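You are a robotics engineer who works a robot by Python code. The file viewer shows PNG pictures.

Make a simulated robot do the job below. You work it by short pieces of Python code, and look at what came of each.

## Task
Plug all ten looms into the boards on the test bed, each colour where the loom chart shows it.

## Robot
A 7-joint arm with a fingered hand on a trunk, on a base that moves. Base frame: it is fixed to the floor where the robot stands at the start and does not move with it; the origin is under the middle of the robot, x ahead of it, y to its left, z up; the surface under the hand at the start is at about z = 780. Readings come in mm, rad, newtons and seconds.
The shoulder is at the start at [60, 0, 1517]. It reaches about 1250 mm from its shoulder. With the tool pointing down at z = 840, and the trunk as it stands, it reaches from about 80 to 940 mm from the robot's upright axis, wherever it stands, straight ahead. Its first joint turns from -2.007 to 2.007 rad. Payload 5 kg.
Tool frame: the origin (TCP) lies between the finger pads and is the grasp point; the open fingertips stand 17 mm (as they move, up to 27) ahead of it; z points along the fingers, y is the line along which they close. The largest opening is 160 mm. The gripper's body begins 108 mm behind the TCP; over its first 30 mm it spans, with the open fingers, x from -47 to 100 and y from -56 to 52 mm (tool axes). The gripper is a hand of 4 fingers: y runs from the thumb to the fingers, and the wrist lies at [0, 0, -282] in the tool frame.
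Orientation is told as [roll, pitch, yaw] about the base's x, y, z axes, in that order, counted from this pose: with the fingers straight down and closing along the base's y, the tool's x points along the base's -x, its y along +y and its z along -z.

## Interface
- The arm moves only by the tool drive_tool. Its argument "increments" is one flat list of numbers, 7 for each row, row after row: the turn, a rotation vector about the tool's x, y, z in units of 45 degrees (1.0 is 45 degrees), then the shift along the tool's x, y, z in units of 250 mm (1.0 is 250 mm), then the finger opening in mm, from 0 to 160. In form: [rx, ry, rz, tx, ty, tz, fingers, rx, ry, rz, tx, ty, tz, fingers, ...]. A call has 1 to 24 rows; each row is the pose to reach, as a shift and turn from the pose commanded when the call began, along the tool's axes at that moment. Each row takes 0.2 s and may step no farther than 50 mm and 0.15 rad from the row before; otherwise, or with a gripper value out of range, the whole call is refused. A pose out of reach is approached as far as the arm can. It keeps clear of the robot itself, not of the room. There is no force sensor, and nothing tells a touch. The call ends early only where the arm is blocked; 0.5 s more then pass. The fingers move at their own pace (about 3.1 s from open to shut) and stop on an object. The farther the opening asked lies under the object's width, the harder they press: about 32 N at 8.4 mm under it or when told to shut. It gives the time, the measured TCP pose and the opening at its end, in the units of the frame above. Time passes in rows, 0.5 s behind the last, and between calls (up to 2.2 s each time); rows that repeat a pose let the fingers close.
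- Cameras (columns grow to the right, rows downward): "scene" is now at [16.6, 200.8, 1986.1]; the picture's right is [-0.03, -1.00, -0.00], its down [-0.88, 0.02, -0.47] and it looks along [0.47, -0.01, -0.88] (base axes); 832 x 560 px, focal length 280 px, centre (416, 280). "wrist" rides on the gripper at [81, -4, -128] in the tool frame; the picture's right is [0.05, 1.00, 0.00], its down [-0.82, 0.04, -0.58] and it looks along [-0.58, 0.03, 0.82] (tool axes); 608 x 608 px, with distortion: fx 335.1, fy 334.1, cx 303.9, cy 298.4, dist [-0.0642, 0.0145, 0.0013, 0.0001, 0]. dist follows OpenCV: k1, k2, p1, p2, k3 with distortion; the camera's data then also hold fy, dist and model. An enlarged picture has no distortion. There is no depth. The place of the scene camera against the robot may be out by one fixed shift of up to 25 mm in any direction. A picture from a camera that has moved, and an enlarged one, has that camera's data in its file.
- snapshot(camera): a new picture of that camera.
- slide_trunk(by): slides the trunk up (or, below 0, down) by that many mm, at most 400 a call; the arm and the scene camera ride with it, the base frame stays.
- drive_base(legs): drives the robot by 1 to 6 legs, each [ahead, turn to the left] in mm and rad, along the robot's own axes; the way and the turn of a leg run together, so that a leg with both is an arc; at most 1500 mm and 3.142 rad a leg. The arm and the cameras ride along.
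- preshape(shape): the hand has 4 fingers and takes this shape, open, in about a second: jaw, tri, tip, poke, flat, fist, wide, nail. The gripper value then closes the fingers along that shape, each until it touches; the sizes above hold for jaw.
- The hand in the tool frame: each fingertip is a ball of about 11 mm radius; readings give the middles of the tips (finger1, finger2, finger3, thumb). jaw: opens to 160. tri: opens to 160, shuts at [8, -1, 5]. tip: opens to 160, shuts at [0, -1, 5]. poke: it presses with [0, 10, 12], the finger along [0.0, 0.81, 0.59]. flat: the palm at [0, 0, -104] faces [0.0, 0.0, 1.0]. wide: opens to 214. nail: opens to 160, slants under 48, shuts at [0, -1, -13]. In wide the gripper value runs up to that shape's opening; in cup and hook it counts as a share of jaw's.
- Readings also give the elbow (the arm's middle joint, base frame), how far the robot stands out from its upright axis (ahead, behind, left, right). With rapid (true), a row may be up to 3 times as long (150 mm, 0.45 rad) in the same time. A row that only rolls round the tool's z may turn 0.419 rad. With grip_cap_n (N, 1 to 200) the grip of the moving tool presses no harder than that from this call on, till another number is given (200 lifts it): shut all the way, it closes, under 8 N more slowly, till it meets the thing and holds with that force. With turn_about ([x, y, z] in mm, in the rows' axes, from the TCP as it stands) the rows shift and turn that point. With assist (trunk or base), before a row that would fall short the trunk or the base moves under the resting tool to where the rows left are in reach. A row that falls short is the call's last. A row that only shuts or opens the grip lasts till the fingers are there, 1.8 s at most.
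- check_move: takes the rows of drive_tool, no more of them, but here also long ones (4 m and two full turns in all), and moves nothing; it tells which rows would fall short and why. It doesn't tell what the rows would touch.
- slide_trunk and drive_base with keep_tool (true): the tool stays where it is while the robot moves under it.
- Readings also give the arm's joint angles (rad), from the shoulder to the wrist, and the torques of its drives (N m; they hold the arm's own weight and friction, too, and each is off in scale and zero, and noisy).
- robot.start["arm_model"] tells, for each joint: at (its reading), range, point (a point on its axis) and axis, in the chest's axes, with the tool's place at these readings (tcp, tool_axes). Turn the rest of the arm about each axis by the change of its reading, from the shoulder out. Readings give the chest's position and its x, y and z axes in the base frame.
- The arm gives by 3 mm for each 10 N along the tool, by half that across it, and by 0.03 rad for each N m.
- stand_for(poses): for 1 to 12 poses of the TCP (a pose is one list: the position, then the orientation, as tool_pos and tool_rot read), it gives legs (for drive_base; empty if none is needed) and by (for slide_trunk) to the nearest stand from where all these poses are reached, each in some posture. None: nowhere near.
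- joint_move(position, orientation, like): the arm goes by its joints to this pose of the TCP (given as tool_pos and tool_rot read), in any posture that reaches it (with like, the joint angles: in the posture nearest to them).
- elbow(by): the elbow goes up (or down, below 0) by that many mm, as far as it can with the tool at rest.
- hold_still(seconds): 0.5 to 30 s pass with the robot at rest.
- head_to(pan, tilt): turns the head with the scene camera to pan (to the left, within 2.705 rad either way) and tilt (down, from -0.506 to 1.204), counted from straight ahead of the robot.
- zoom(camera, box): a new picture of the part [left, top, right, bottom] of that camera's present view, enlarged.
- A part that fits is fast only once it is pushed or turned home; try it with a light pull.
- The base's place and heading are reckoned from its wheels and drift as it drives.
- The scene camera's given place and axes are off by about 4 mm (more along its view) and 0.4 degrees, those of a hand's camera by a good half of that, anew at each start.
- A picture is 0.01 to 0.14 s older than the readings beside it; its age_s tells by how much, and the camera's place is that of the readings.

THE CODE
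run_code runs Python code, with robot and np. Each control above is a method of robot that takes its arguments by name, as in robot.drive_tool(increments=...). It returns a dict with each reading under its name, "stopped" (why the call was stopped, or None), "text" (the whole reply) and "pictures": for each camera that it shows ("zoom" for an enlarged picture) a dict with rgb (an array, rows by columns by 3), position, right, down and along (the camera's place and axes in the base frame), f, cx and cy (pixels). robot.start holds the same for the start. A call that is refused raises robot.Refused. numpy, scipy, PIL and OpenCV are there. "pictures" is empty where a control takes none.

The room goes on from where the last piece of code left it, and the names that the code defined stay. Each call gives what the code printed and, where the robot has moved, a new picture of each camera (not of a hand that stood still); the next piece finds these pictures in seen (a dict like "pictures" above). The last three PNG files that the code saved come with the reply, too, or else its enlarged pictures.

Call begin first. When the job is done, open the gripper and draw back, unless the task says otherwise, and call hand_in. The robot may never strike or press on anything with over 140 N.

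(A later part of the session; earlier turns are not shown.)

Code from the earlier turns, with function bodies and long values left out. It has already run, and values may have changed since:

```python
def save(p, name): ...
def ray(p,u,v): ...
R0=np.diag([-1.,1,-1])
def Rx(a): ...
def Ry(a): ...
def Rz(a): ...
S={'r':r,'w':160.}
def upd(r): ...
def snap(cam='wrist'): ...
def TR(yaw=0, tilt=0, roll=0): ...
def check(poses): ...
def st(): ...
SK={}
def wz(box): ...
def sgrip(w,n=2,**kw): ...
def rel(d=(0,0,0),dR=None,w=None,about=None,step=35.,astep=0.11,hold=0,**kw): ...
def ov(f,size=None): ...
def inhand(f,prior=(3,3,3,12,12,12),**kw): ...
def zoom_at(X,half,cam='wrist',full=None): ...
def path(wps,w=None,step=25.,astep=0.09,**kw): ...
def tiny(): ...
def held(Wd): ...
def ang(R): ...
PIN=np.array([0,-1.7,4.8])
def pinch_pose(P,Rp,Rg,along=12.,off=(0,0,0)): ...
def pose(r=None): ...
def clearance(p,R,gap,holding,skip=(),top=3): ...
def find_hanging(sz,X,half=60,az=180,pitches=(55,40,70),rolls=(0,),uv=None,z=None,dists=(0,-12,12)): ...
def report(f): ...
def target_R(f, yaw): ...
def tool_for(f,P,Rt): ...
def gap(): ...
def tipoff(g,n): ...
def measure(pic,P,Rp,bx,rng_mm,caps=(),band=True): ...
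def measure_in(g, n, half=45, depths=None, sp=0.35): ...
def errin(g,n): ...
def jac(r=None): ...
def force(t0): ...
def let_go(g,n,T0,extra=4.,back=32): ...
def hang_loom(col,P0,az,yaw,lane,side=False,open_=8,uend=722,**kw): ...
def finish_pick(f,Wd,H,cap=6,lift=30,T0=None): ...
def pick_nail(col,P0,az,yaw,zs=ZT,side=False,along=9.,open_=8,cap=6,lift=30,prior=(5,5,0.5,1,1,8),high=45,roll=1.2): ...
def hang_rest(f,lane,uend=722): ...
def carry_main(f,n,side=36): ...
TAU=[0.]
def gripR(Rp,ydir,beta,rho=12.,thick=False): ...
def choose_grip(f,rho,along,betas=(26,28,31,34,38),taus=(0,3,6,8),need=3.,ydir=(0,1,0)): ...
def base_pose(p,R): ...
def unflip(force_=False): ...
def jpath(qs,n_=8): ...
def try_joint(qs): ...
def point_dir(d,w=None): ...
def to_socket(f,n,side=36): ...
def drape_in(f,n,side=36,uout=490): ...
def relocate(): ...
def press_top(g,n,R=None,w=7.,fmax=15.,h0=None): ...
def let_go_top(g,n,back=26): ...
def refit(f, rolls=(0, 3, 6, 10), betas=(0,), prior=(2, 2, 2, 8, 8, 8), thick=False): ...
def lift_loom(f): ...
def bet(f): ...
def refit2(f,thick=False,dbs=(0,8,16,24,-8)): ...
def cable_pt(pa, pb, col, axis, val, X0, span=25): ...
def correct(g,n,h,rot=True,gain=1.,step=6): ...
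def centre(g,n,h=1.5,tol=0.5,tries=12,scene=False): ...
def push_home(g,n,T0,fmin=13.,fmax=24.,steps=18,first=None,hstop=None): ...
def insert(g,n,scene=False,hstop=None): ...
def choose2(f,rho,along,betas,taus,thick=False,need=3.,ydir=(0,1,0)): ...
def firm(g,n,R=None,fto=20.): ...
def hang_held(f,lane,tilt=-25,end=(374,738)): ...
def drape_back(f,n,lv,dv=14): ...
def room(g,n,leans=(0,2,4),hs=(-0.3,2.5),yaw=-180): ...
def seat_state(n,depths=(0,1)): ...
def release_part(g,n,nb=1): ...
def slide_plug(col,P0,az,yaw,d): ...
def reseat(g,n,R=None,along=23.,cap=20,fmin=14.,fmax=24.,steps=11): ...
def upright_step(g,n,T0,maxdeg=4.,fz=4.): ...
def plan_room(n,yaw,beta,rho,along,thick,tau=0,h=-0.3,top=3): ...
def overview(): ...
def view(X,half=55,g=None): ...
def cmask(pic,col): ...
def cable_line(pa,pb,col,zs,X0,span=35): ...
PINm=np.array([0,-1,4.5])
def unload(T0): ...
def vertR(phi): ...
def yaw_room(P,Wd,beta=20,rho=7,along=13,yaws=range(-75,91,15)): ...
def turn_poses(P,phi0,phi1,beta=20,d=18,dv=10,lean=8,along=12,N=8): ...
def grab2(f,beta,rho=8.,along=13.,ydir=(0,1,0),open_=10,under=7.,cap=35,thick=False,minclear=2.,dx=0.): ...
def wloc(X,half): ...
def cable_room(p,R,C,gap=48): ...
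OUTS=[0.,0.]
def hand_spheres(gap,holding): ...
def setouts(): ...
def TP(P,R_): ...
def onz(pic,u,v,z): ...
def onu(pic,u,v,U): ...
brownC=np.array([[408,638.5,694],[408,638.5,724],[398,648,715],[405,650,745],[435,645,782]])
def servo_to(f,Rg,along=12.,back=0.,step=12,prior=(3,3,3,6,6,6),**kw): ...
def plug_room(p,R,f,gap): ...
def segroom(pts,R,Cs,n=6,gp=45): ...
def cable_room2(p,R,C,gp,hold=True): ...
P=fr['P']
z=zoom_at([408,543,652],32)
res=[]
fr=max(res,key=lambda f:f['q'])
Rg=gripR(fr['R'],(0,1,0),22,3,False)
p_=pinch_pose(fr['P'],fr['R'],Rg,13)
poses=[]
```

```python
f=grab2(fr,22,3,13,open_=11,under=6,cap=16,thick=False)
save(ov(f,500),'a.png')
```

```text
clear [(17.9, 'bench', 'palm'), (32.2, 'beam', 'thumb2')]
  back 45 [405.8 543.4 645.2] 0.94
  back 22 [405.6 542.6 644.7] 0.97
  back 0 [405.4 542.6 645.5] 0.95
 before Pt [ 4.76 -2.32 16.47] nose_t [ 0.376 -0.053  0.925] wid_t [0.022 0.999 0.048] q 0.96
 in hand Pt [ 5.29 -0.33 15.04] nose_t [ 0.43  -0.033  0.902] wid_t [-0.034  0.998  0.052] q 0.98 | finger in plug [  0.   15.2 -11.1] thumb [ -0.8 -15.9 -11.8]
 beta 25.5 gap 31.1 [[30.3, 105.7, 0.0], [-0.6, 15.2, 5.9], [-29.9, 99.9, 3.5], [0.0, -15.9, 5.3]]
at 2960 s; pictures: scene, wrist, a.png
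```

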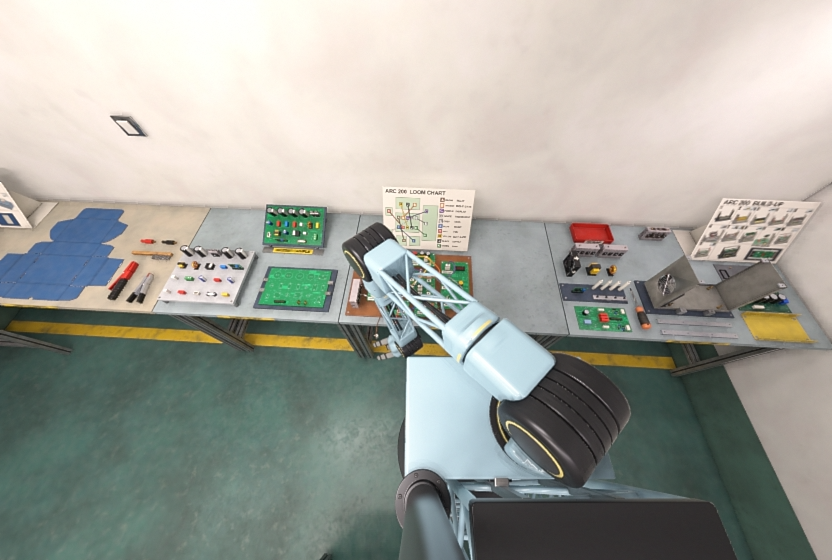

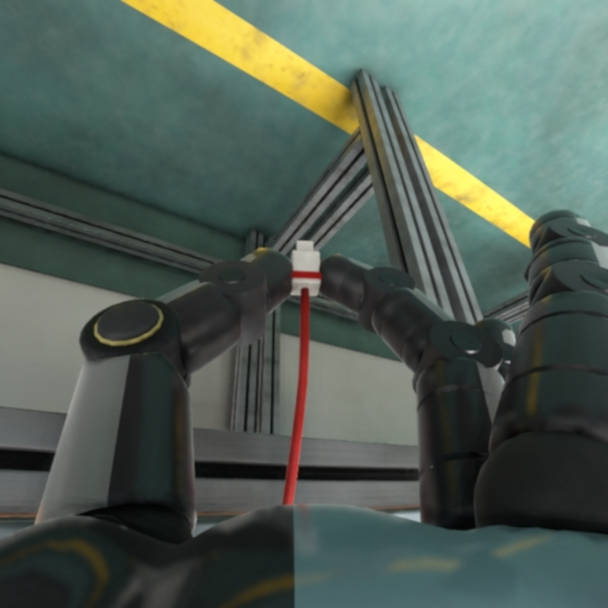

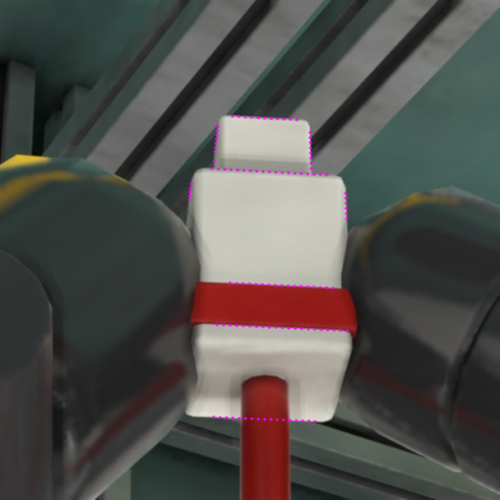

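```python
sgrip(0,3,grip_cap_n=18)
T0=S['r']['joint torques']
ups=[15,30,30,15,0]
wp=[(q+[0,0,dz],R_) for (q,R_),dz in zip(poses,ups)]
print([clearance(q,R_,30,True,top=1)[0][0] for q,R_ in wp])
r=path(wp,step=8,astep=0.07); held(13); print(force(T0).round(1),gap()); f=refit2(f); report(f); print(ang(f['R']),f['P'].round(1))
view([480,500,760],45,f)
```

```text
[27.3, 21.6, 19.4, 19.0, 21.0]
[ 0.9  4.3 -7.7] 29.7
 in hand Pt [ 5.45 -0.46 14.74] nose_t [ 0.438 -0.03   0.899] wid_t [-0.029  0.998  0.048] q 0.98 | finger in plug [ -0.3  14.  -10.9] thumb [ -0.9 -15.8 -11.7]
nose [ 0.13 -0.07 -0.99] pitch 81.4 az -27.5 | wid [-0.94  0.31 -0.15] [383.2 487.  657.6]
at 2964 s; pictures: scene, wrist, a.png
```

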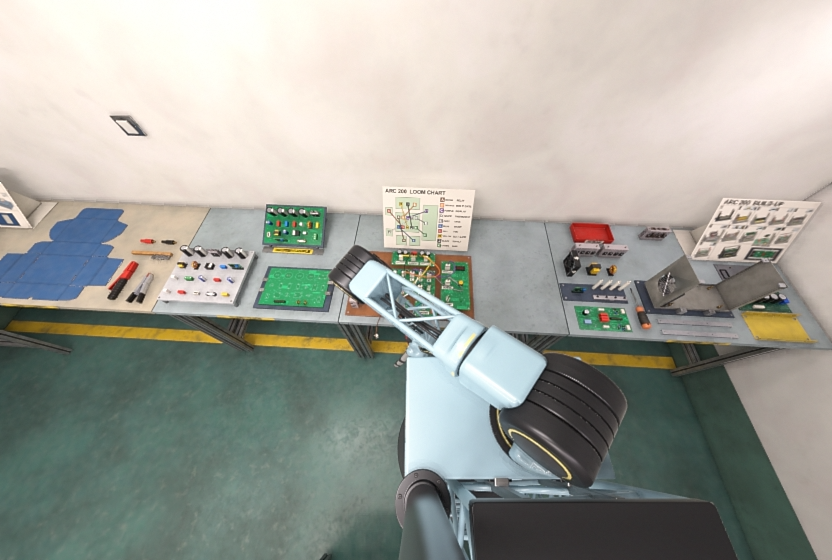

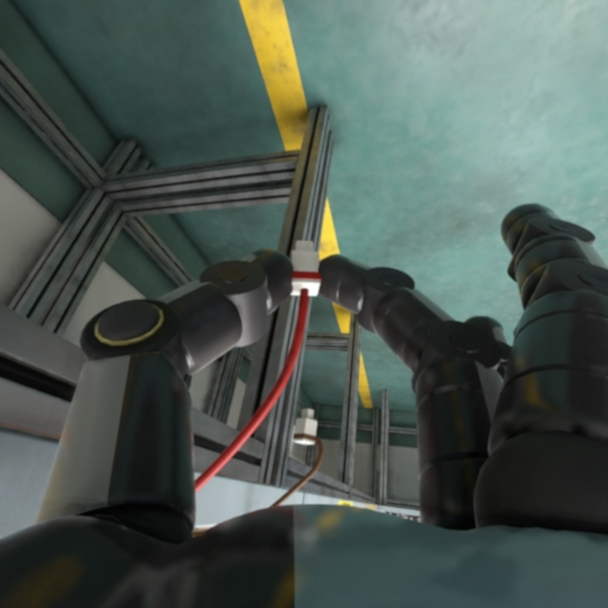

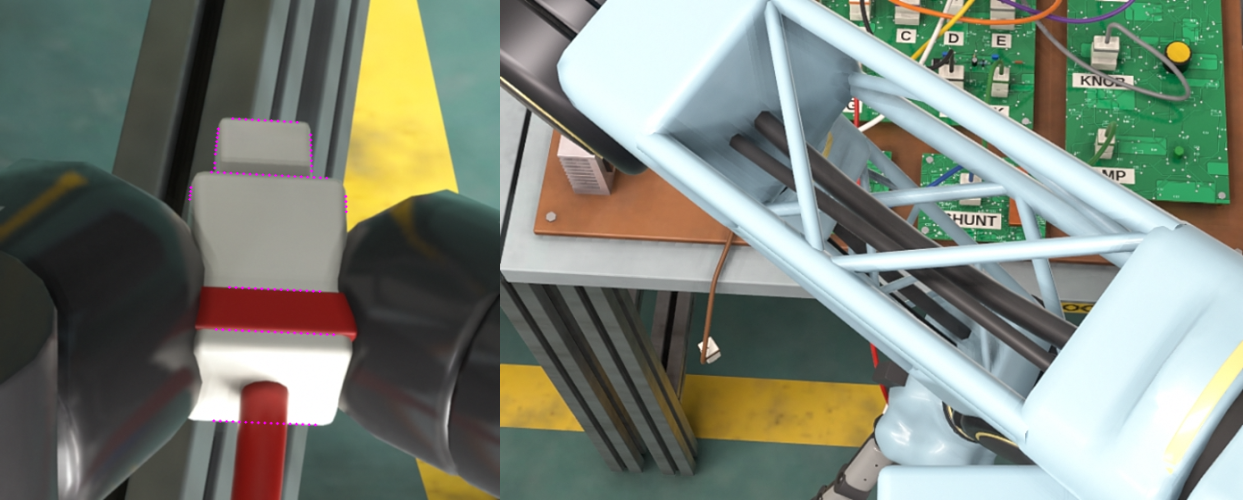

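```python
print(S['r']['elbow'],S['r']['joint angles'])
sgrip(26,5); save(wz([154,120,454,420]),'b.png')
p,R=pose()
r=path([(p+R[:,0]*25+[0,0,10],R),(p+R[:,0]*35+[-8,0,60],R)],step=8); 
r=path([(np.array([360,490,770.]),TR(10,-16,0))],step=15); st(); print(S['r']['elbow'])
z=zoom_at([405,515,650],60); save(z,'a.png')
```

```text
[456.4, 529.6, 1336.9] [-0.852, 1.761, -0.232, 1.915, -0.288, -1.011, -1.672]
t 2972.1 p [359.2 486.8 771.2] z [ 0.267  0.047 -0.962] y [-0.17   0.986  0.001] w 26.6 q [-0.686, 1.466, 0.061, 2.133, 0.318, -0.716, -1.265] trunk 164.0
[511.3, 484.6, 1471.9]
at 2972 s; pictures: scene, wrist, b.png, a.png
```

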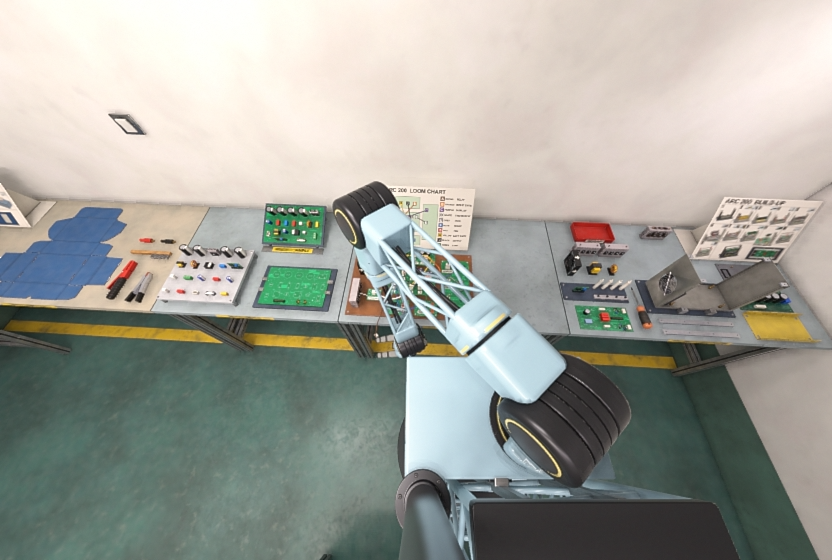

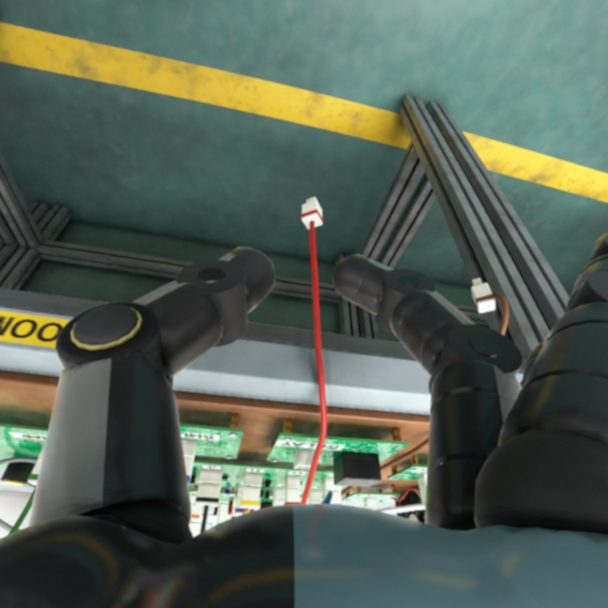

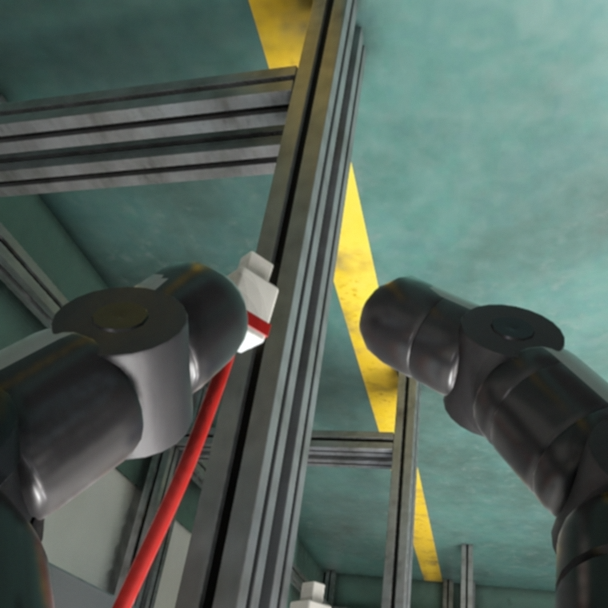

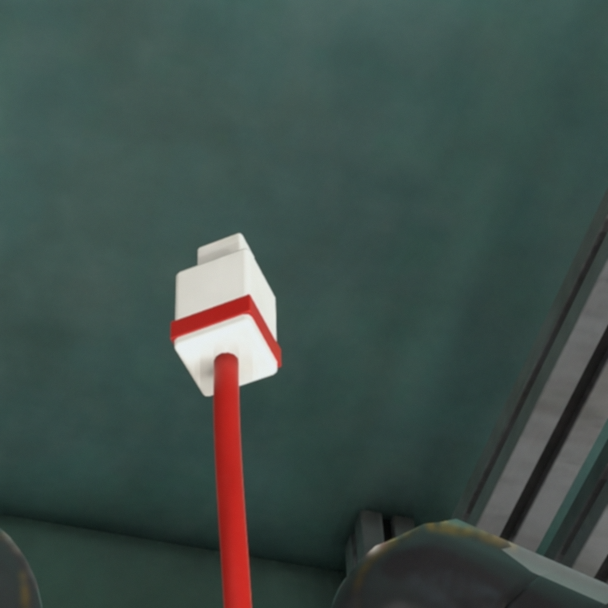

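```python
d_=ray(z,228,320); X=z['position']+d_*(660-z['position'][2])/d_[2]; print(X.round())
z=zoom_at(X,32); res=[]
for ro in (-70,-50,-30,30,50):
    res.append(find_hanging('s',X,z=z,pitches=(85,),rolls=(ro,),dists=(0,-12,12)))
fr=max(res,key=lambda f:f['q']); save(ov(fr,500),'a.png')
```

```text
[401. 502. 660.]
 hanging [412.2 503.9 634.5] nose [-0.15 -0.03 -0.99] pitch 81.4 az -167.6 | wid [-0.8   0.59  0.1 ] 0.4
 hanging [406.  502.5 644.3] nose [-0.09 -0.02 -1.  ] pitch 84.7 az -166.9 | wid [-0.61  0.79  0.04] 0.97
 hanging [406.  502.5 644.4] nose [-0.09 -0.02 -1.  ] pitch 84.7 az -166.9 | wid [-0.61  0.79  0.04] 0.97
 hanging [398.4 500.5 654.9] nose [-0.11 -0.05 -0.99] pitch 83.2 az -157.2 | wid [ 0.79  0.6  -0.12] 0.8
 hanging [398.2 500.5 655.2] nose [-0.1  -0.04 -0.99] pitch 83.5 az -157.2 | wid [ 0.79  0.6  -0.11] 0.77
at 2972 s; pictures: a.png
```

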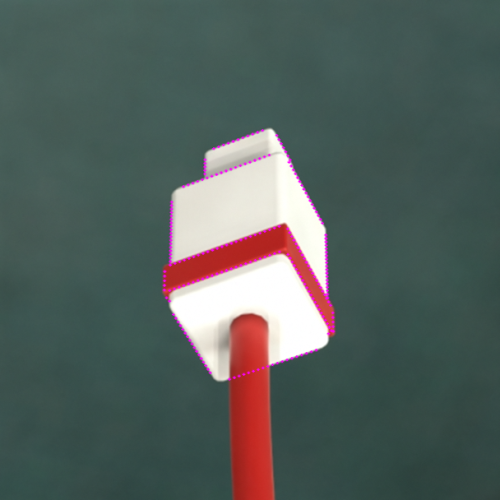

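```python
for P in (fr['P'],np.array([403,450,660.]),np.array([403,410,675.])):
    for yaw in (-20,-15,-10,-5,0):
        row=[]
        for tilt,rho in ((15,0),(20,0),(20,-5),(25,0)):
            Rg=Rz(yaw)@R0@Rx(-rho)@Ry(-tilt); p_=pinch_pose(P,R0,Rg,13)
            row.append(min(clearance(p_,Rg,47,False,top=1)[0],clearance(p_,Rg,29,True,top=1)[0])[:2])
        print(P.round(),yaw,row)
tiny()
```

```text
[406. 502. 644.] -20 [(-7.8, 'beam'), (-4.8, 'beam'), (-1.4, 'beam'), (-2.0, 'beam')]
[406. 502. 644.] -15 [(-0.3, 'beam'), (2.8, 'beam'), (6.4, 'beam'), (5.7, 'beam')]
[406. 502. 644.] -10 [(6.9, 'bench'), (11.2, 'beam'), (14.6, 'beam'), (13.9, 'beam')]
[406. 502. 644.] -5 [(11.1, 'bench'), (19.4, 'bench'), (20.7, 'bench'), (22.8, 'beam')]
[406. 502. 644.] 0 [(11.2, 'bench'), (22.0, 'bench'), (21.7, 'bench'), (31.9, 'beam')]
[403. 450. 660.] -20 [(-10.9, 'beam'), (-9.3, 'beam'), (-6.0, 'beam'), (-8.1, 'beam')]
[403. 450. 660.] -15 [(-3.3, 'beam'), (-1.5, 'beam'), (2.2, 'beam'), (0.1, 'beam')]
[403. 450. 660.] -10 [(3.5, 'bench'), (7.4, 'beam'), (11.2, 'beam'), (8.9, 'beam')]
[403. 450. 660.] -5 [(10.3, 'bench'), (16.0, 'bench'), (18.4, 'bench'), (18.8, 'beam')]
[403. 450. 660.] 0 [(17.3, 'bench'), (23.1, 'bench'), (25.1, 'bench'), (28.3, 'beam')]
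[403. 410. 675.] -20 [(-16.3, 'beam'), (-15.4, 'beam'), (-12.4, 'beam'), (-13.6, 'beam')]
[403. 410. 675.] -15 [(-8.9, 'bench'), (-6.1, 'beam'), (-4.0, 'beam'), (-3.6, 'beam')]
[403. 410. 675.] -10 [(-2.0, 'bench'), (2.5, 'bench'), (5.3, 'bench'), (6.7, 'beam')]
[403. 410. 675.] -5 [(5.9, 'bench'), (10.4, 'bench'), (13.1, 'bench'), (14.5, 'bench')]
[403. 410. 675.] 0 [(13.8, 'bench'), (18.4, 'bench'), (20.5, 'bench'), (22.4, 'beam')]
at 2972 s; pictures: t.png
```

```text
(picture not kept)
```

```python
f=grab2(fr,24,3,13,open_=11,under=6,cap=16,thick=False); sgrip(0,3,grip_cap_n=18)
p,R=pose(); print(p.round())
wp=[(p+[-8,-15,30],R),(p+[-10,-50,50],Rz(6)@R),(p+[-10,-92,52],Rz(12)@R),(p+[-6,-92,32],Rz(12)@R)]
print([clearance(q,R_,47,False,top=1)[0] for q,R_ in wp])
save(ov(f,400),'a.png')
```

```text
clear [(-0.3, 'bench', 'palm'), (16.6, 'beam', 'thumb2')]
Traceback (most recent call last):
  File "code363", line 1, in <module>
    f=grab2(fr,24,3,13,open_=11,under=6,cap=16,thick=False); sgrip(0,3,grip_cap_n=18)
  File "code295", line 4, in grab2
    if c[0][0]<minclear: raise RuntimeError('no room')
                         ^^^^^^^^^^^^^^^^^^^^^^^^^^^^^
RuntimeError: no room
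at 2972 s; pictures: none, as the robot has not moved
```

```python
TAU[0]=-6
for beta,rho in ((28,3),(28,-2),(31,0)):
    Rg=gripR(fr['R'],(0,1,0),beta,rho,False); p_=pinch_pose(fr['P'],fr['R'],Rg,13); print(beta,rho,Rg[:,2].round(2),[clearance(p_-Rg[:,2]*b,Rg,47,False,top=1)[0] for b in (0,22,45)])
f=grab2(fr,28,0,13,open_=11,under=6,cap=16,thick=False); TAU[0]=0; sgrip(0,3,grip_cap_n=18)
p,R=pose(); print(p.round())
wp=[(p+[-8,-15,30],R),(p+[-10,-50,50],Rz(6)@R),(p+[-10,-92,52],Rz(12)@R),(p+[-6,-92,32],Rz(12)@R)]
print([clearance(q,R_,47,False,top=1)[0] for q,R_ in wp])
save(ov(f,400),'a.png')
```

```text
28 3 [ 0.29  0.27 -0.92] [(12.4, 'bench', 'palm'), (24.1, 'bench', 'thumb3'), (21.2, 'bench', 'thumb2')]
28 -2 [ 0.33  0.2  -0.92] [(18.3, 'bench', 'palm'), (24.5, 'bench', 'thumb3'), (23.8, 'bench', 'thumb2')]
31 0 [ 0.36  0.25 -0.9 ] [(21.4, 'bench', 'palm'), (28.3, 'bench', 'thumb3'), (27.1, 'bench', 'thumb2')]
 clear [(15.9, 'bench', 'palm'), (26.7, 'beam', 'thumb2')]
  back 45 [405.2 503.5 645.5] 0.91
  back 22 [405.5 503.3 645.2] 0.98
  back 0 [405.6 502.4 644.3] 0.93
 before Pt [ 5.99 -0.85 15.88] nose_t [0.474 0.003 0.881] wid_t [ 0.094  0.994 -0.054] q 0.92
 in hand Pt [ 6.14 -1.36 14.51] nose_t [ 0.476 -0.04   0.879] wid_t [0.041 0.999 0.024] q 1.00 | finger in plug [ -1.6  13.8 -11.1] thumb [  0.1 -15.8 -11.6]
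 beta 28.4 gap 29.6 [[30.2, 99.8, 3.0], [-0.3, 12.9, 4.7], [-30.1, 101.4, 2.3], [-0.7, -16.7, 3.0]]
[404. 502. 662.]
[(22.0, 'bench', 'thumb2'), (13.1, 'bench', 'thumb2'), (6.9, 'bench', 'thumb2'), (8.3, 'bench', 'thumb3')]
at 2979 s; pictures: scene, wrist, a.png
```

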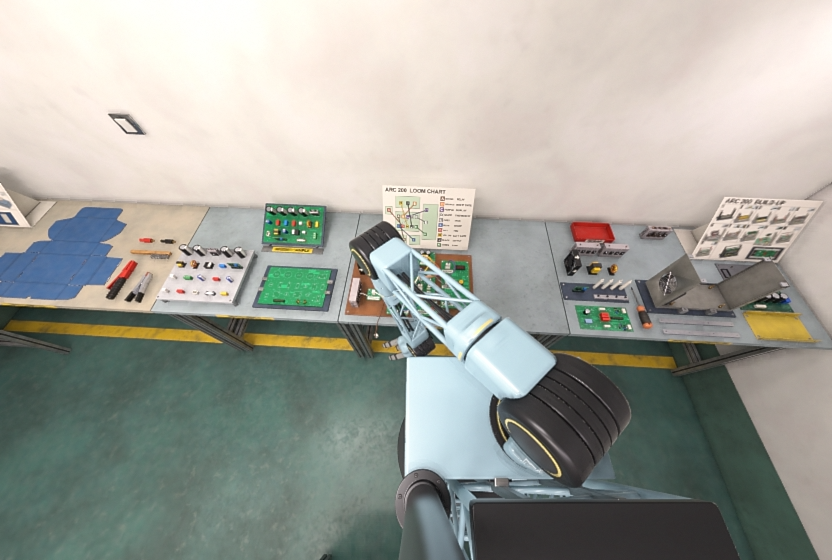

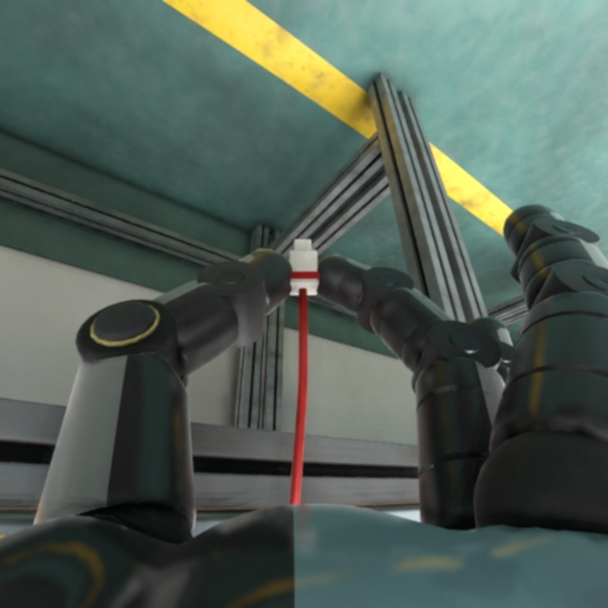

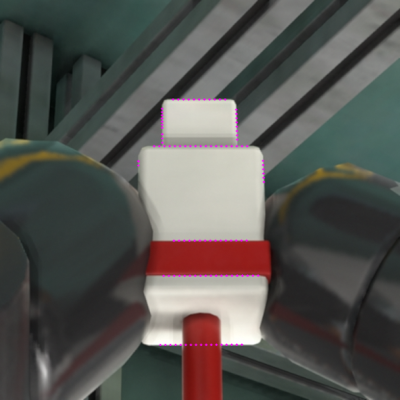

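```python
wp=[(p+[-10,-15,30],R),(p+[-16,-50,50],Rz(3)@R),(p+[-16,-95,55],Rz(8)@R),(p+[-11,-95,34],Rz(8)@R)]
print([clearance(q,R_,47,False,top=1)[0] for q,R_ in wp],check(wp)[:50])
r=path(wp,step=8,astep=0.07); held(13); save(snap('wrist'),'b.png')
sgrip(26,5); p,R=pose()
r=path([(p+R[:,0]*22+[-5,0,5],R),(p+R[:,0]*30+[-10,0,60],R),(np.array([358,425,790.]),TR(0,-16,0))],step=10); st()
z=zoom_at([405,440,665],70); save(z,'a.png')
```

```text
[(23.8, 'bench', 'thumb2'), (22.3, 'bench', 'thumb2'), (17.0, 'bench', 'thumb2'), (15.3, 'bench', 'thumb2')] every row is in reach
fingertips at the last pose,
t 2989.7 p [356.9 425.4 790.4] z [ 0.279 -0.002 -0.96 ] y [ 0.002  1.    -0.001] w 24.4 q [-0.576, 1.473, 0.065, 2.213, 0.326, -0.803, -1.194] trunk 170.0
at 2990 s; pictures: scene, wrist, b.png, a.png
```

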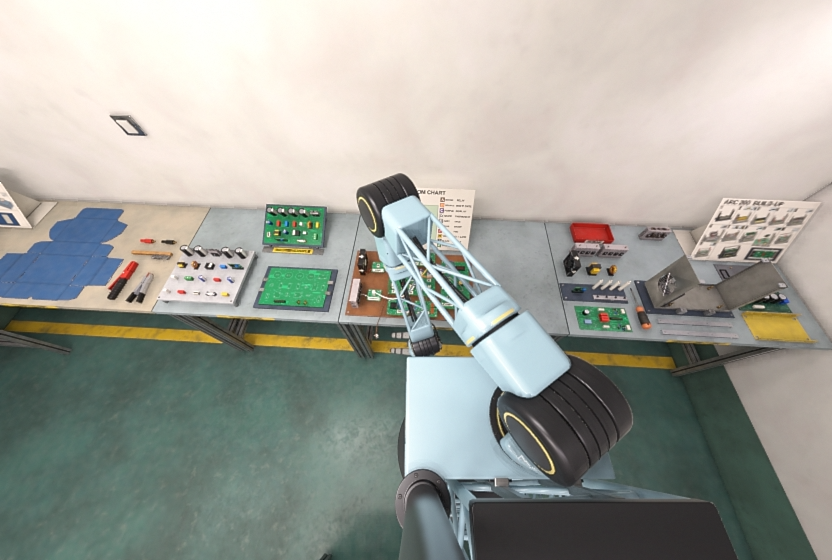

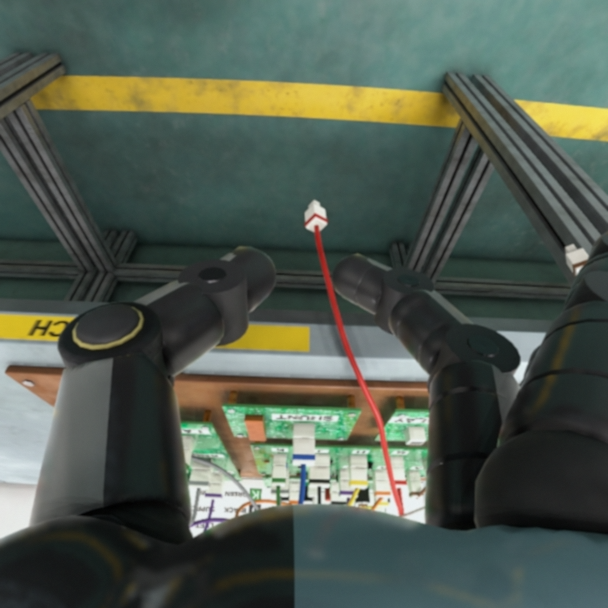

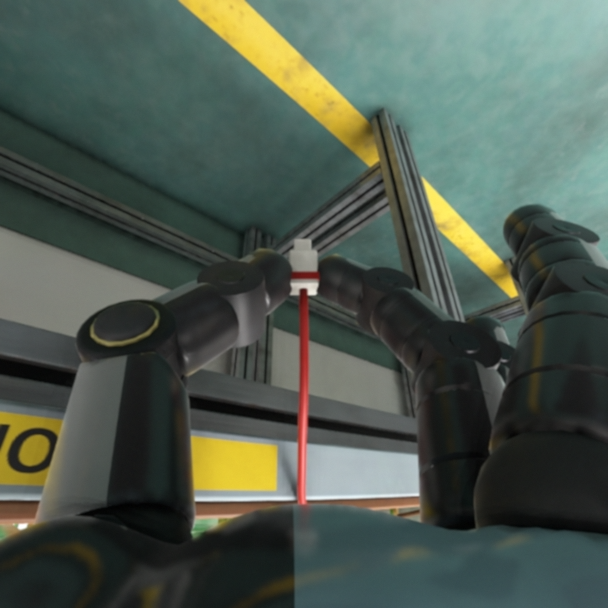

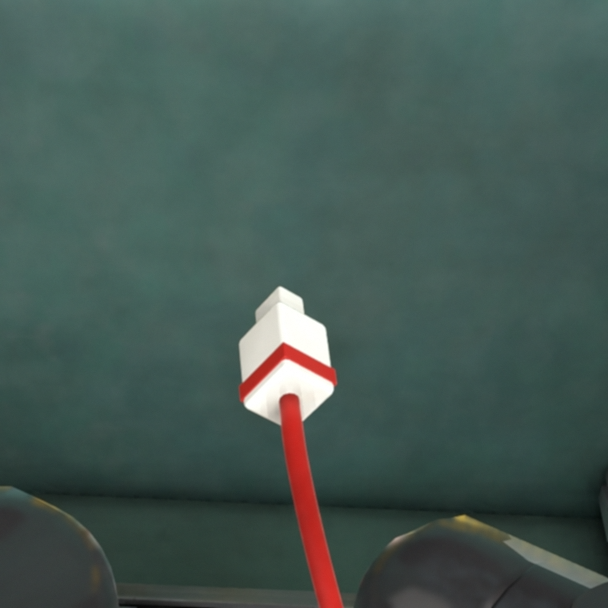

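```python
d_=ray(z,287,358); X=z['position']+d_*(672-z['position'][2])/d_[2]; print(X.round())
z=zoom_at(X,32); res=[]
for ro in (-65,-50,30,45):
    res.append(find_hanging('s',X,z=z,pitches=(82,),rolls=(ro,),dists=(0,-12,12)))
fr=max(res,key=lambda f:f['q']); save(ov(fr,500),'a.png'); print(fr['R'].round(2))
```

```text
[410. 436. 672.]
 hanging [410.6 435.6 663.4] nose [-0.11 -0.08 -0.99] pitch 82.0 az -143.3 | wid [-0.83  0.56  0.05] 0.97
 hanging [410.6 435.6 663.4] nose [-0.11 -0.08 -0.99] pitch 82.0 az -143.3 | wid [-0.83  0.56  0.05] 0.97
 hanging [412.6 435.6 659.4] nose [-0.17 -0.12 -0.98] pitch 77.8 az -145.2 | wid [ 0.54  0.82 -0.2 ] 0.58
 hanging [411.3 435.5 661.4] nose [-0.15 -0.12 -0.98] pitch 78.6 az -141.4 | wid [ 0.56  0.81 -0.19] 0.57
[[-0.55 -0.83 -0.11]
 [-0.82  0.56 -0.08]
 [ 0.13  0.05 -0.99]]
at 2990 s; pictures: a.png
```

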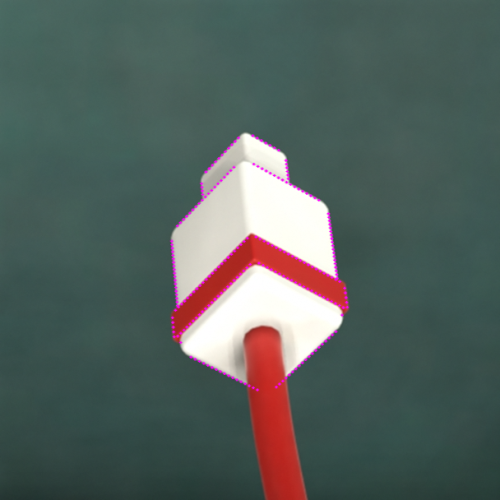

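```python
for tau in (22,26,30):
    for beta,rho in ((20,3),(23,3),(23,7),(26,5)):
        TAU[0]=tau; Rg=gripR(fr['R'],(0,1,0),beta,rho,True); p_=pinch_pose(fr['P'],fr['R'],Rg,13)
        print(tau,beta,rho,'y',Rg[:,1].round(2),'z',Rg[:,2].round(2),[clearance(p_-Rg[:,2]*b,Rg,49,False,top=1)[0][0] for b in (0,22,45)],clearance(p_,Rg,29,True,top=1))
TAU[0]=0
for beta in (18,22,25):
    print(beta,plan_room('FAN',-90,beta,4,12,True)[2:])
tiny()
```

```text
22 20 3 y [ 0.21  0.98 -0.05] z [ 0.24 -0.1  -0.97] [-7.9, -10.5, -12.7] [(-5.0, 'bench', 'outer-30')]
22 23 3 y [ 0.21  0.98 -0.05] z [ 0.29 -0.11 -0.95] [-4.6, -7.1, -9.0] [(-1.6, 'bench', 'outer-30')]
22 23 7 y [0.21 0.98 0.02] z [ 0.3  -0.05 -0.95] [-7.9, -9.4, -12.0] [(-2.7, 'bench', 'outer-30')]
22 26 5 y [ 0.21  0.98 -0.02] z [ 0.34 -0.09 -0.93] [-4.9, -4.7, -7.3] [(1.0, 'beam', 'outer-30')]
26 20 3 y [ 0.14  0.99 -0.05] z [ 0.24 -0.08 -0.97] [-3.4, -5.1, -6.5] [(-1.4, 'bench', 'outer-30')]
26 23 3 y [ 0.14  0.99 -0.05] z [ 0.29 -0.08 -0.95] [0.2, -1.2, -2.7] [(2.2, 'bench', 'outer-30')]
26 23 7 y [0.15 0.99 0.02] z [ 0.3  -0.02 -0.95] [-1.7, -3.8, -5.8] [(0.8, 'bench', 'outer-30')]
26 26 5 y [ 0.14  0.99 -0.01] z [ 0.34 -0.06 -0.94] [1.8, 0.9, -0.5] [(4.9, 'bench', 'outer-30')]
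30 20 3 y [ 0.07  1.   -0.04] z [ 0.24 -0.05 -0.97] [1.5, 1.2, 0.7] [(2.4, 'bench', 'outer-30')]
30 23 3 y [ 0.07  1.   -0.04] z [ 0.29 -0.06 -0.96] [5.2, 4.9, 4.5] [(6.1, 'bench', 'outer-30')]
30 23 7 y [0.08 1.   0.03] z [ 0.29  0.01 -0.96] [3.0, 2.1, 1.4] [(4.5, 'bench', 'outer-30')]
30 26 5 y [ 0.07  1.   -0.  ] z [ 0.34 -0.03 -0.94] [7.6, 7.0, 6.5] [(8.7, 'bench', 'outer-30')]
18 ([(7.1, 'fan', 'outer+30'), (11.2, 'fanb', 'thumb'), (21.4, 'bed', 'outer+30')], [(10.7, 'fanb', 'thumb')])
22 ([(4.6, 'fan', 'outer+30'), (11.2, 'fanb', 'thumb'), (19.4, 'bed', 'outer+30')], [(10.7, 'fanb', 'thumb')])
25 ([(2.8, 'fan', 'outer+30'), (11.1, 'fanb', 'thumb'), (18.0, 'bed', 'outer+30')], [(10.7, 'fan', 'thumb3')])
at 2990 s; pictures: t.png
```

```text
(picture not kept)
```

```python
TAU[0]=29
try:
    f=grab2(fr,26,4,13,open_=13,under=6,cap=16,thick=True,minclear=3)
except RuntimeError as e: print(e)
TAU[0]=0
save(ov(f,500),'a.png'); save(wz([234,200,374,340]),'b.png')
```

```text
clear [(7.0, 'bench', 'outer-30'), (8.3, 'beam', 'outer-30')]
  back 45 [410.  434.9 662.4] 0.98
  back 22 [410.7 434.7 662.3] 0.99
  back 0 [411.1 435.6 662.3] 0.99
 before Pt [ 6.42 -3.28 15.53] nose_t [ 0.432 -0.074  0.899] wid_t [ 0.804  0.484 -0.346] q 0.99
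 in hand Pt [ 7.19 -2.63 15.47] nose_t [ 0.484 -0.071  0.872] wid_t [ 0.875  0.066 -0.48 ] q 1.00 | finger in plug [-11.7  -0.8 -12.8] thumb [ 13.1  -1.5 -12.7]
 beta 29.1 gap 24.8 [[29.4, 97.9, 3.2], [0.0, 9.9, 5.0], [-30.3, 97.0, 2.9], [0.3, -14.9, 2.8]]
at 2996 s; pictures: scene, wrist, a.png, b.png
```

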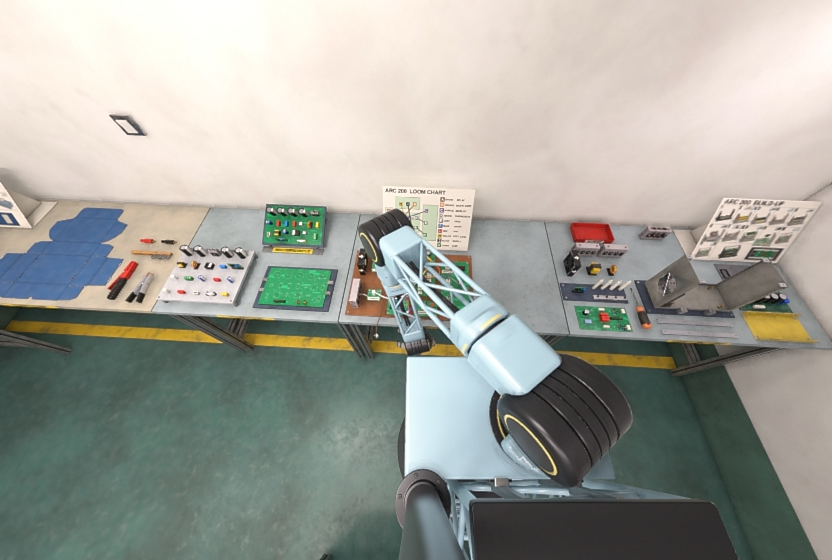

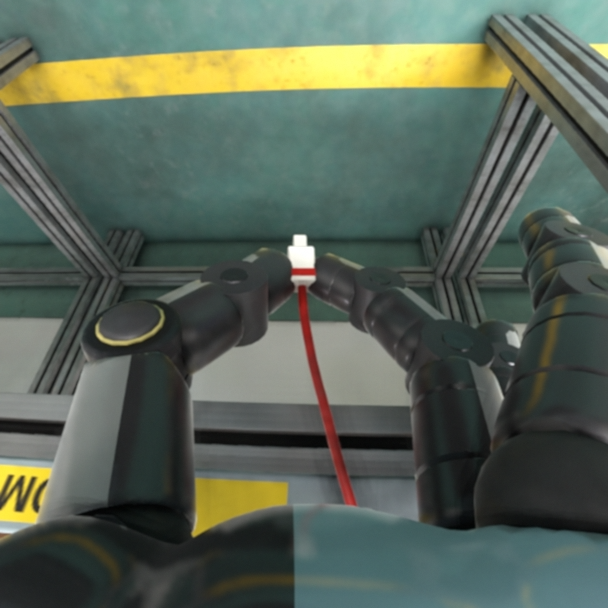

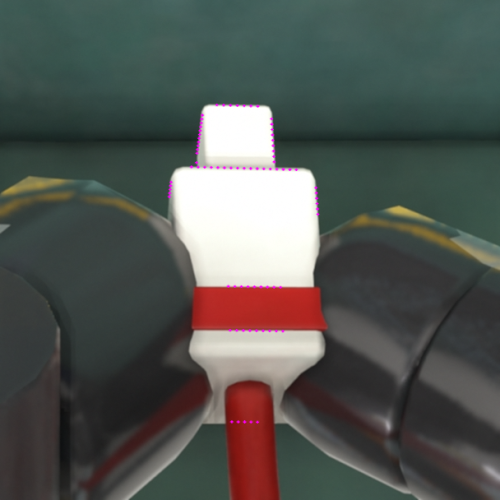

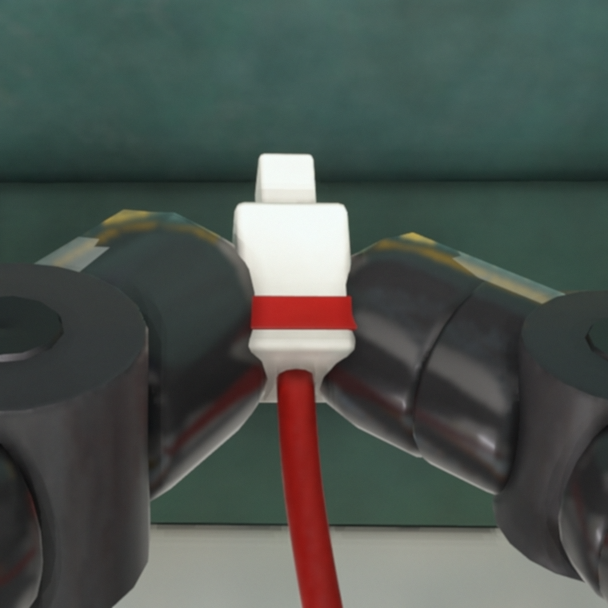

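```python
sgrip(0,3,grip_cap_n=17); f=refit2(f,True); report(f); print(bet(f),gap(),S['r']['fingertips'],setouts())
Rt,Rp=target_R(f,-90); print(Rt.round(2))
for dyaw in (0,4):
  for lean in (0,3):
    for h in (10,3,-0.3):
        R_=Rz(dyaw)@Rx(lean)@Rt; print(dyaw,lean,h,R_[:,2].round(2),clearance(SK['FAN']+[0,0,h]-R_@f['Pt'],R_,gap(),True,skip=('sFAN','pFAN'),top=3),clearance(SK['FAN']+[0,0,h]-R_@f['Pt'],R_,40,False,skip=('sFAN','pFAN'),top=1))
tiny()
```

```text
in hand Pt [ 7.2  -2.27 15.24] nose_t [ 0.487 -0.083  0.869] wid_t [ 0.873  0.056 -0.484] q 1.00 | finger in plug [ -9.8  -1.1 -12.6] thumb [ 11.5  -1.4 -12.5]
29.3 21.3 [[30.0, 97.0, 3.9], [0.2, 8.5, 5.3], [-29.9, 98.7, 2.7], [-0.2, -12.8, 3.4]] [0.0847457627118644, 0.1423728813559323]
[[-0.01  0.99  0.1 ]
 [ 0.87  0.06 -0.48]
 [-0.49  0.08 -0.87]]
0 0 10 [ 0.1  -0.48 -0.87] [(5.0, 'fan', 'outer+30'), (22.2, 'fanb', 'thumb'), (29.7, 'bed', 'outer+30')] [(13.8, 'fan', 'outer+30')]
0 0 3 [ 0.1  -0.48 -0.87] [(0.0, 'fan', 'outer+30'), (15.2, 'fanb', 'thumb'), (22.7, 'bed', 'outer+30')] [(7.8, 'fan', 'outer+30')]
0 0 -0.3 [ 0.1  -0.48 -0.87] [(-2.3, 'fan', 'outer+30'), (11.9, 'fanb', 'thumb'), (19.4, 'bed', 'outer+30')] [(4.9, 'fan', 'outer+30')]
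0 3 10 [ 0.1  -0.44 -0.89] [(7.3, 'fan', 'outer+30'), (22.1, 'fanb', 'thumb'), (31.4, 'bed', 'outer+30')] [(16.8, 'fan', 'outer+30')]
0 3 3 [ 0.1  -0.44 -0.89] [(2.5, 'fan', 'outer+30'), (15.1, 'fanb', 'thumb'), (24.4, 'bed', 'outer+30')] [(10.8, 'fan', 'outer+30')]
0 3 -0.3 [ 0.1  -0.44 -0.89] [(0.1, 'fan', 'outer+30'), (11.8, 'fanb', 'thumb'), (21.1, 'bed', 'outer+30')] [(8.1, 'fan', 'outer+30')]
4 0 10 [ 0.13 -0.48 -0.87] [(1.7, 'fan', 'outer+30'), (22.2, 'fanb', 'thumb'), (29.7, 'bed', 'outer+30')] [(11.1, 'fan', 'outer+30')]
4 0 3 [ 0.13 -0.48 -0.87] [(-3.2, 'fan', 'outer+30'), (15.2, 'fanb', 'thumb'), (22.7, 'bed', 'outer+30')] [(5.1, 'fan', 'outer+30')]
4 0 -0.3 [ 0.13 -0.48 -0.87] [(-5.7, 'fan', 'outer+30'), (11.9, 'fanb', 'thumb'), (19.4, 'bed', 'outer+30')] [(2.3, 'fan', 'outer+30')]
4 3 10 [ 0.13 -0.43 -0.89] [(4.3, 'fan', 'outer+30'), (22.1, 'fanb', 'thumb'), (31.4, 'bed', 'outer+30')] [(14.2, 'fan', 'outer+30')]
4 3 3 [ 0.13 -0.43 -0.89] [(-0.8, 'fan', 'outer+30'), (15.1, 'fanb', 'thumb'), (24.4, 'bed', 'outer+30')] [(8.3, 'fan', 'outer+30')]
4 3 -0.3 [ 0.13 -0.43 -0.89] [(-3.0, 'fan', 'outer+30'), (11.8, 'fanb', 'thumb'), (21.1, 'bed', 'outer+30')] [(5.5, 'fan', 'outer+30')]
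at 2998 s; pictures: scene, wrist, t.png
```

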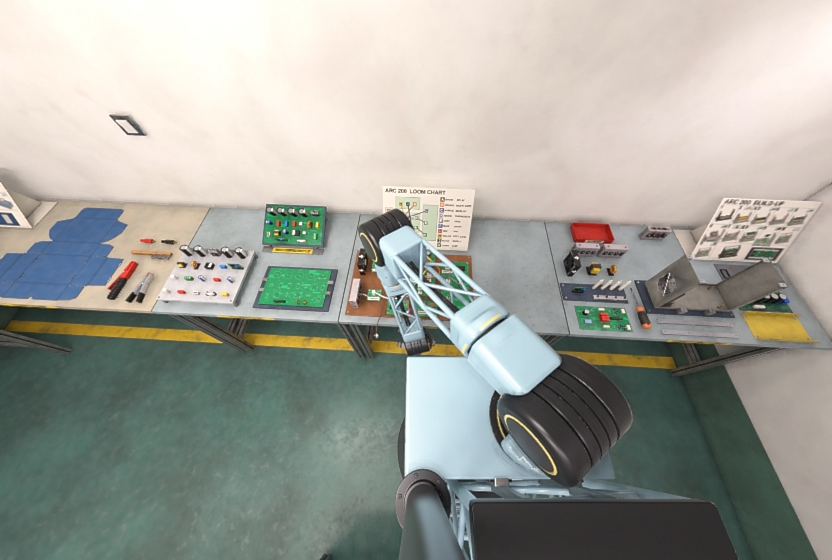

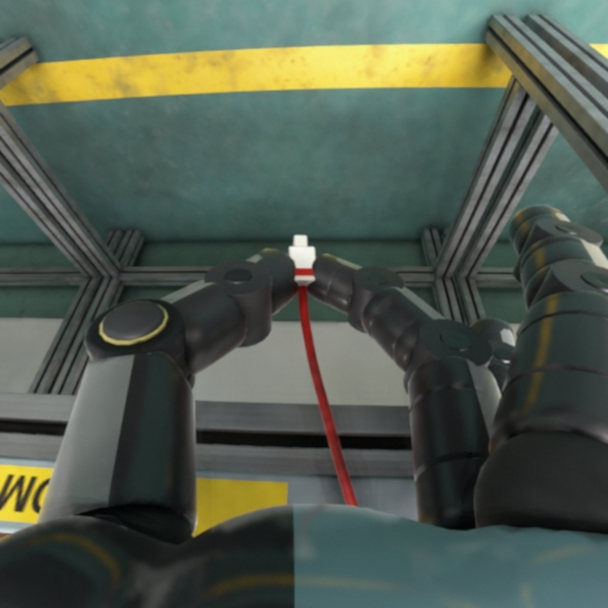

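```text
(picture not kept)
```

```python
print(PINm,PIN)
save(wz([234,200,374,340]),'b.png')
```

```text
[ 0.  -1.   4.5] [ 0.  -1.7  4.8]
at 2998 s; pictures: b.png
```

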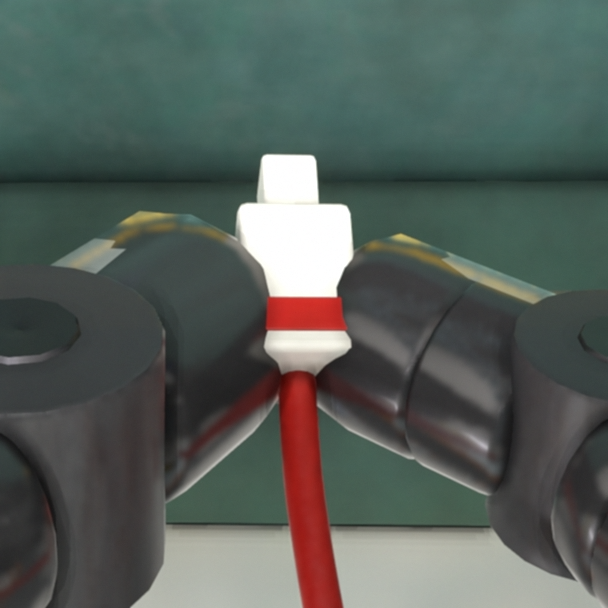

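```python
sgrip(0,2,grip_cap_n=13); print(gap())
p,R=pose()
Rp=Rz(15+90)@R0; 
cands=[(Rz(15+k)@R0)@f['Rt'].T for k in (90,-90)]; Rt=max(cands,key=lambda r:r[:,1]@TR(15)[:,1]); print(Rt.round(2))
Pb=np.array([453,420,788.3])
for db in (0,20): 
    R_=Rt@Ry(db); print(clearance(Pb+[0,0,12.6]-R_@PINm,R_,gap(),True,top=3))
wp=[(p+[-22,0,25],R),(np.array([378,428,770.]),Rz(8)@R),(np.array([385,422,835.]),Rt),(tool_for(f,Pb+[0,0,22],Rt),Rt)]
print([clearance(q,R_,gap(),True,top=1)[0] for q,R_ in wp])
r=path(wp,step=12); f=refit2(f,True); report(f); print(bet(f),gap(),f['P'].round(1),ang(f['R']))
view([480,470,800],45,f)
```

```text
21.3
[[-0.84 -0.31  0.44]
 [-0.23  0.95  0.22]
 [-0.49  0.08 -0.87]]
[(6.4, 'bed', 'thumb'), (8.6, 'bench', 'thumb'), (11.3, 'shb', 'thumb')]
[(6.3, 'bed', 'thumb'), (8.7, 'bench', 'thumb'), (10.7, 'shb', 'thumb')]
[(19.9, 'bench', 'outer-30'), (30.2, 'bench', 'outer-30'), (61.6, 'bench', 'thumb'), (18.5, 'shb', 'thumb')]
 in hand Pt [ 7.44 -2.4  15.05] nose_t [ 0.478 -0.086  0.874] wid_t [ 0.878  0.059 -0.475] q 1.00 | finger in plug [-10.   -1.5 -12.6] thumb [ 11.4  -1.9 -12.4]
28.7 21.3 [454.6 418.3 809.5] nose [ 0.01 -0.   -1.  ] pitch 89.1 az -4.7 | wid [-0.97 -0.25 -0.01]
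at 3003 s; pictures: scene, wrist, a.png
```

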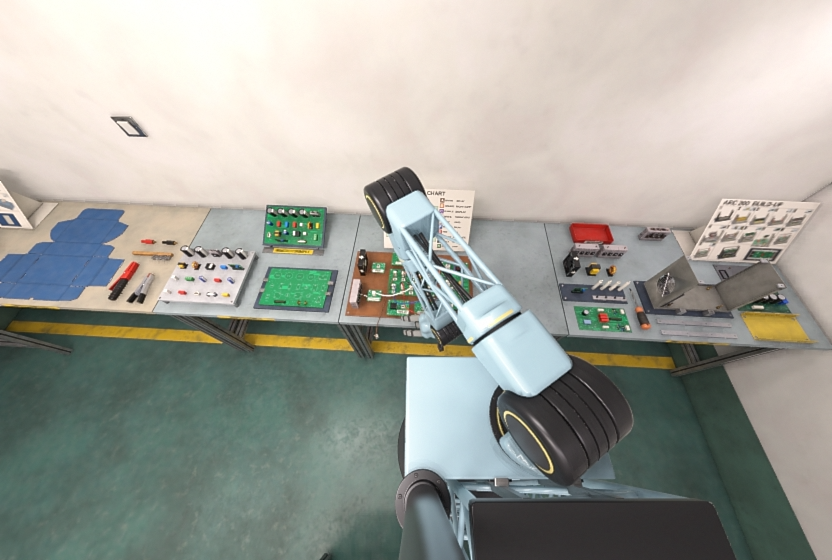

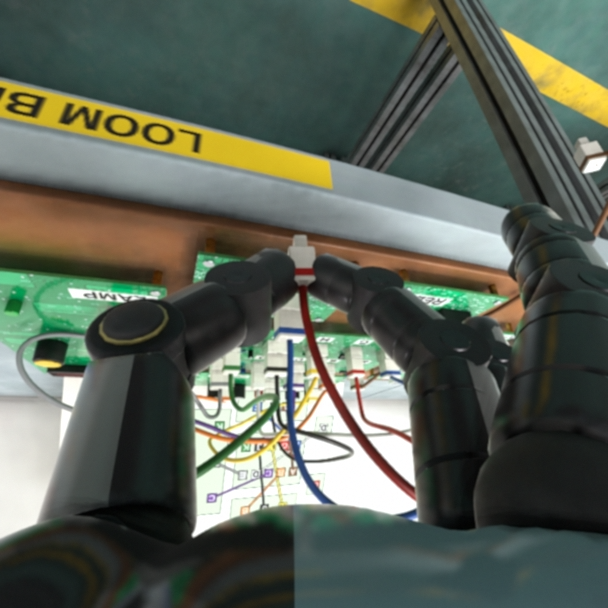

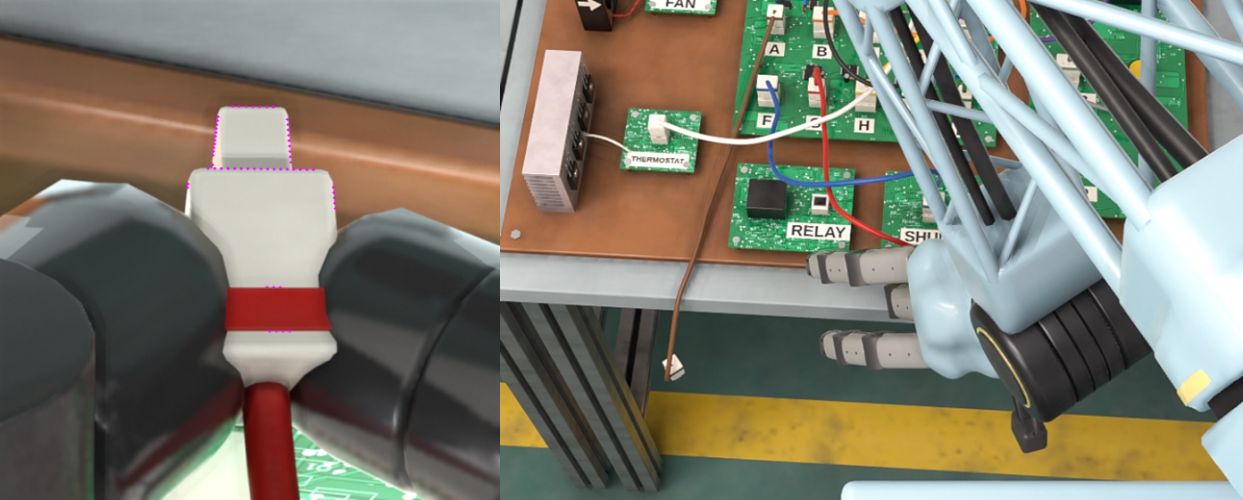

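```python
rel([-0.5,0,-17],step=6); T0=S['r']['joint torques']
for k in range(8):
    rel([0,0,-1.5],step=3); F=force(T0); f=inhand(f,prior=(1.5,1.5,1.5,5,5,5)); f['Wd']=12.
    print(f['P'].round(1),F.round(1),f['Pt'].round(1),bet(f),round(f['q'],2),gap())
    if F[2]>6.5: break
save(ov(f,500),'a.png')
```

```text
[452.2 419.5 792.1] [-0.1 -0.1 -0.4] [ 7.5 -2.4 14.9] 28.6 1.0 21.3
[452.8 420.3 790.5] [-0.1  0.1 -0.1] [ 7.5 -2.4 14.8] 28.5 1.0 21.3
[452.8 419.1 788.8] [ 0.1 -0.  -0.6] [ 7.6 -2.4 14.6] 28.3 1.0 21.3
[453.1 419.5 788.8] [ 0.9  0.3 -0.6] [ 7.6 -2.4 14.4] 28.8 1.0 21.3
[452.7 419.4 788.5] [ 0.3 -0.1  5.3] [ 7.6 -2.3 14.2] 29.3 1.0 21.3
[453.2 420.  788.2] [ 0.3 -0.1  9.2] [ 7.4 -2.2 13.8] 29.6 1.0 21.3
at 3007 s; pictures: scene, wrist, a.png
```

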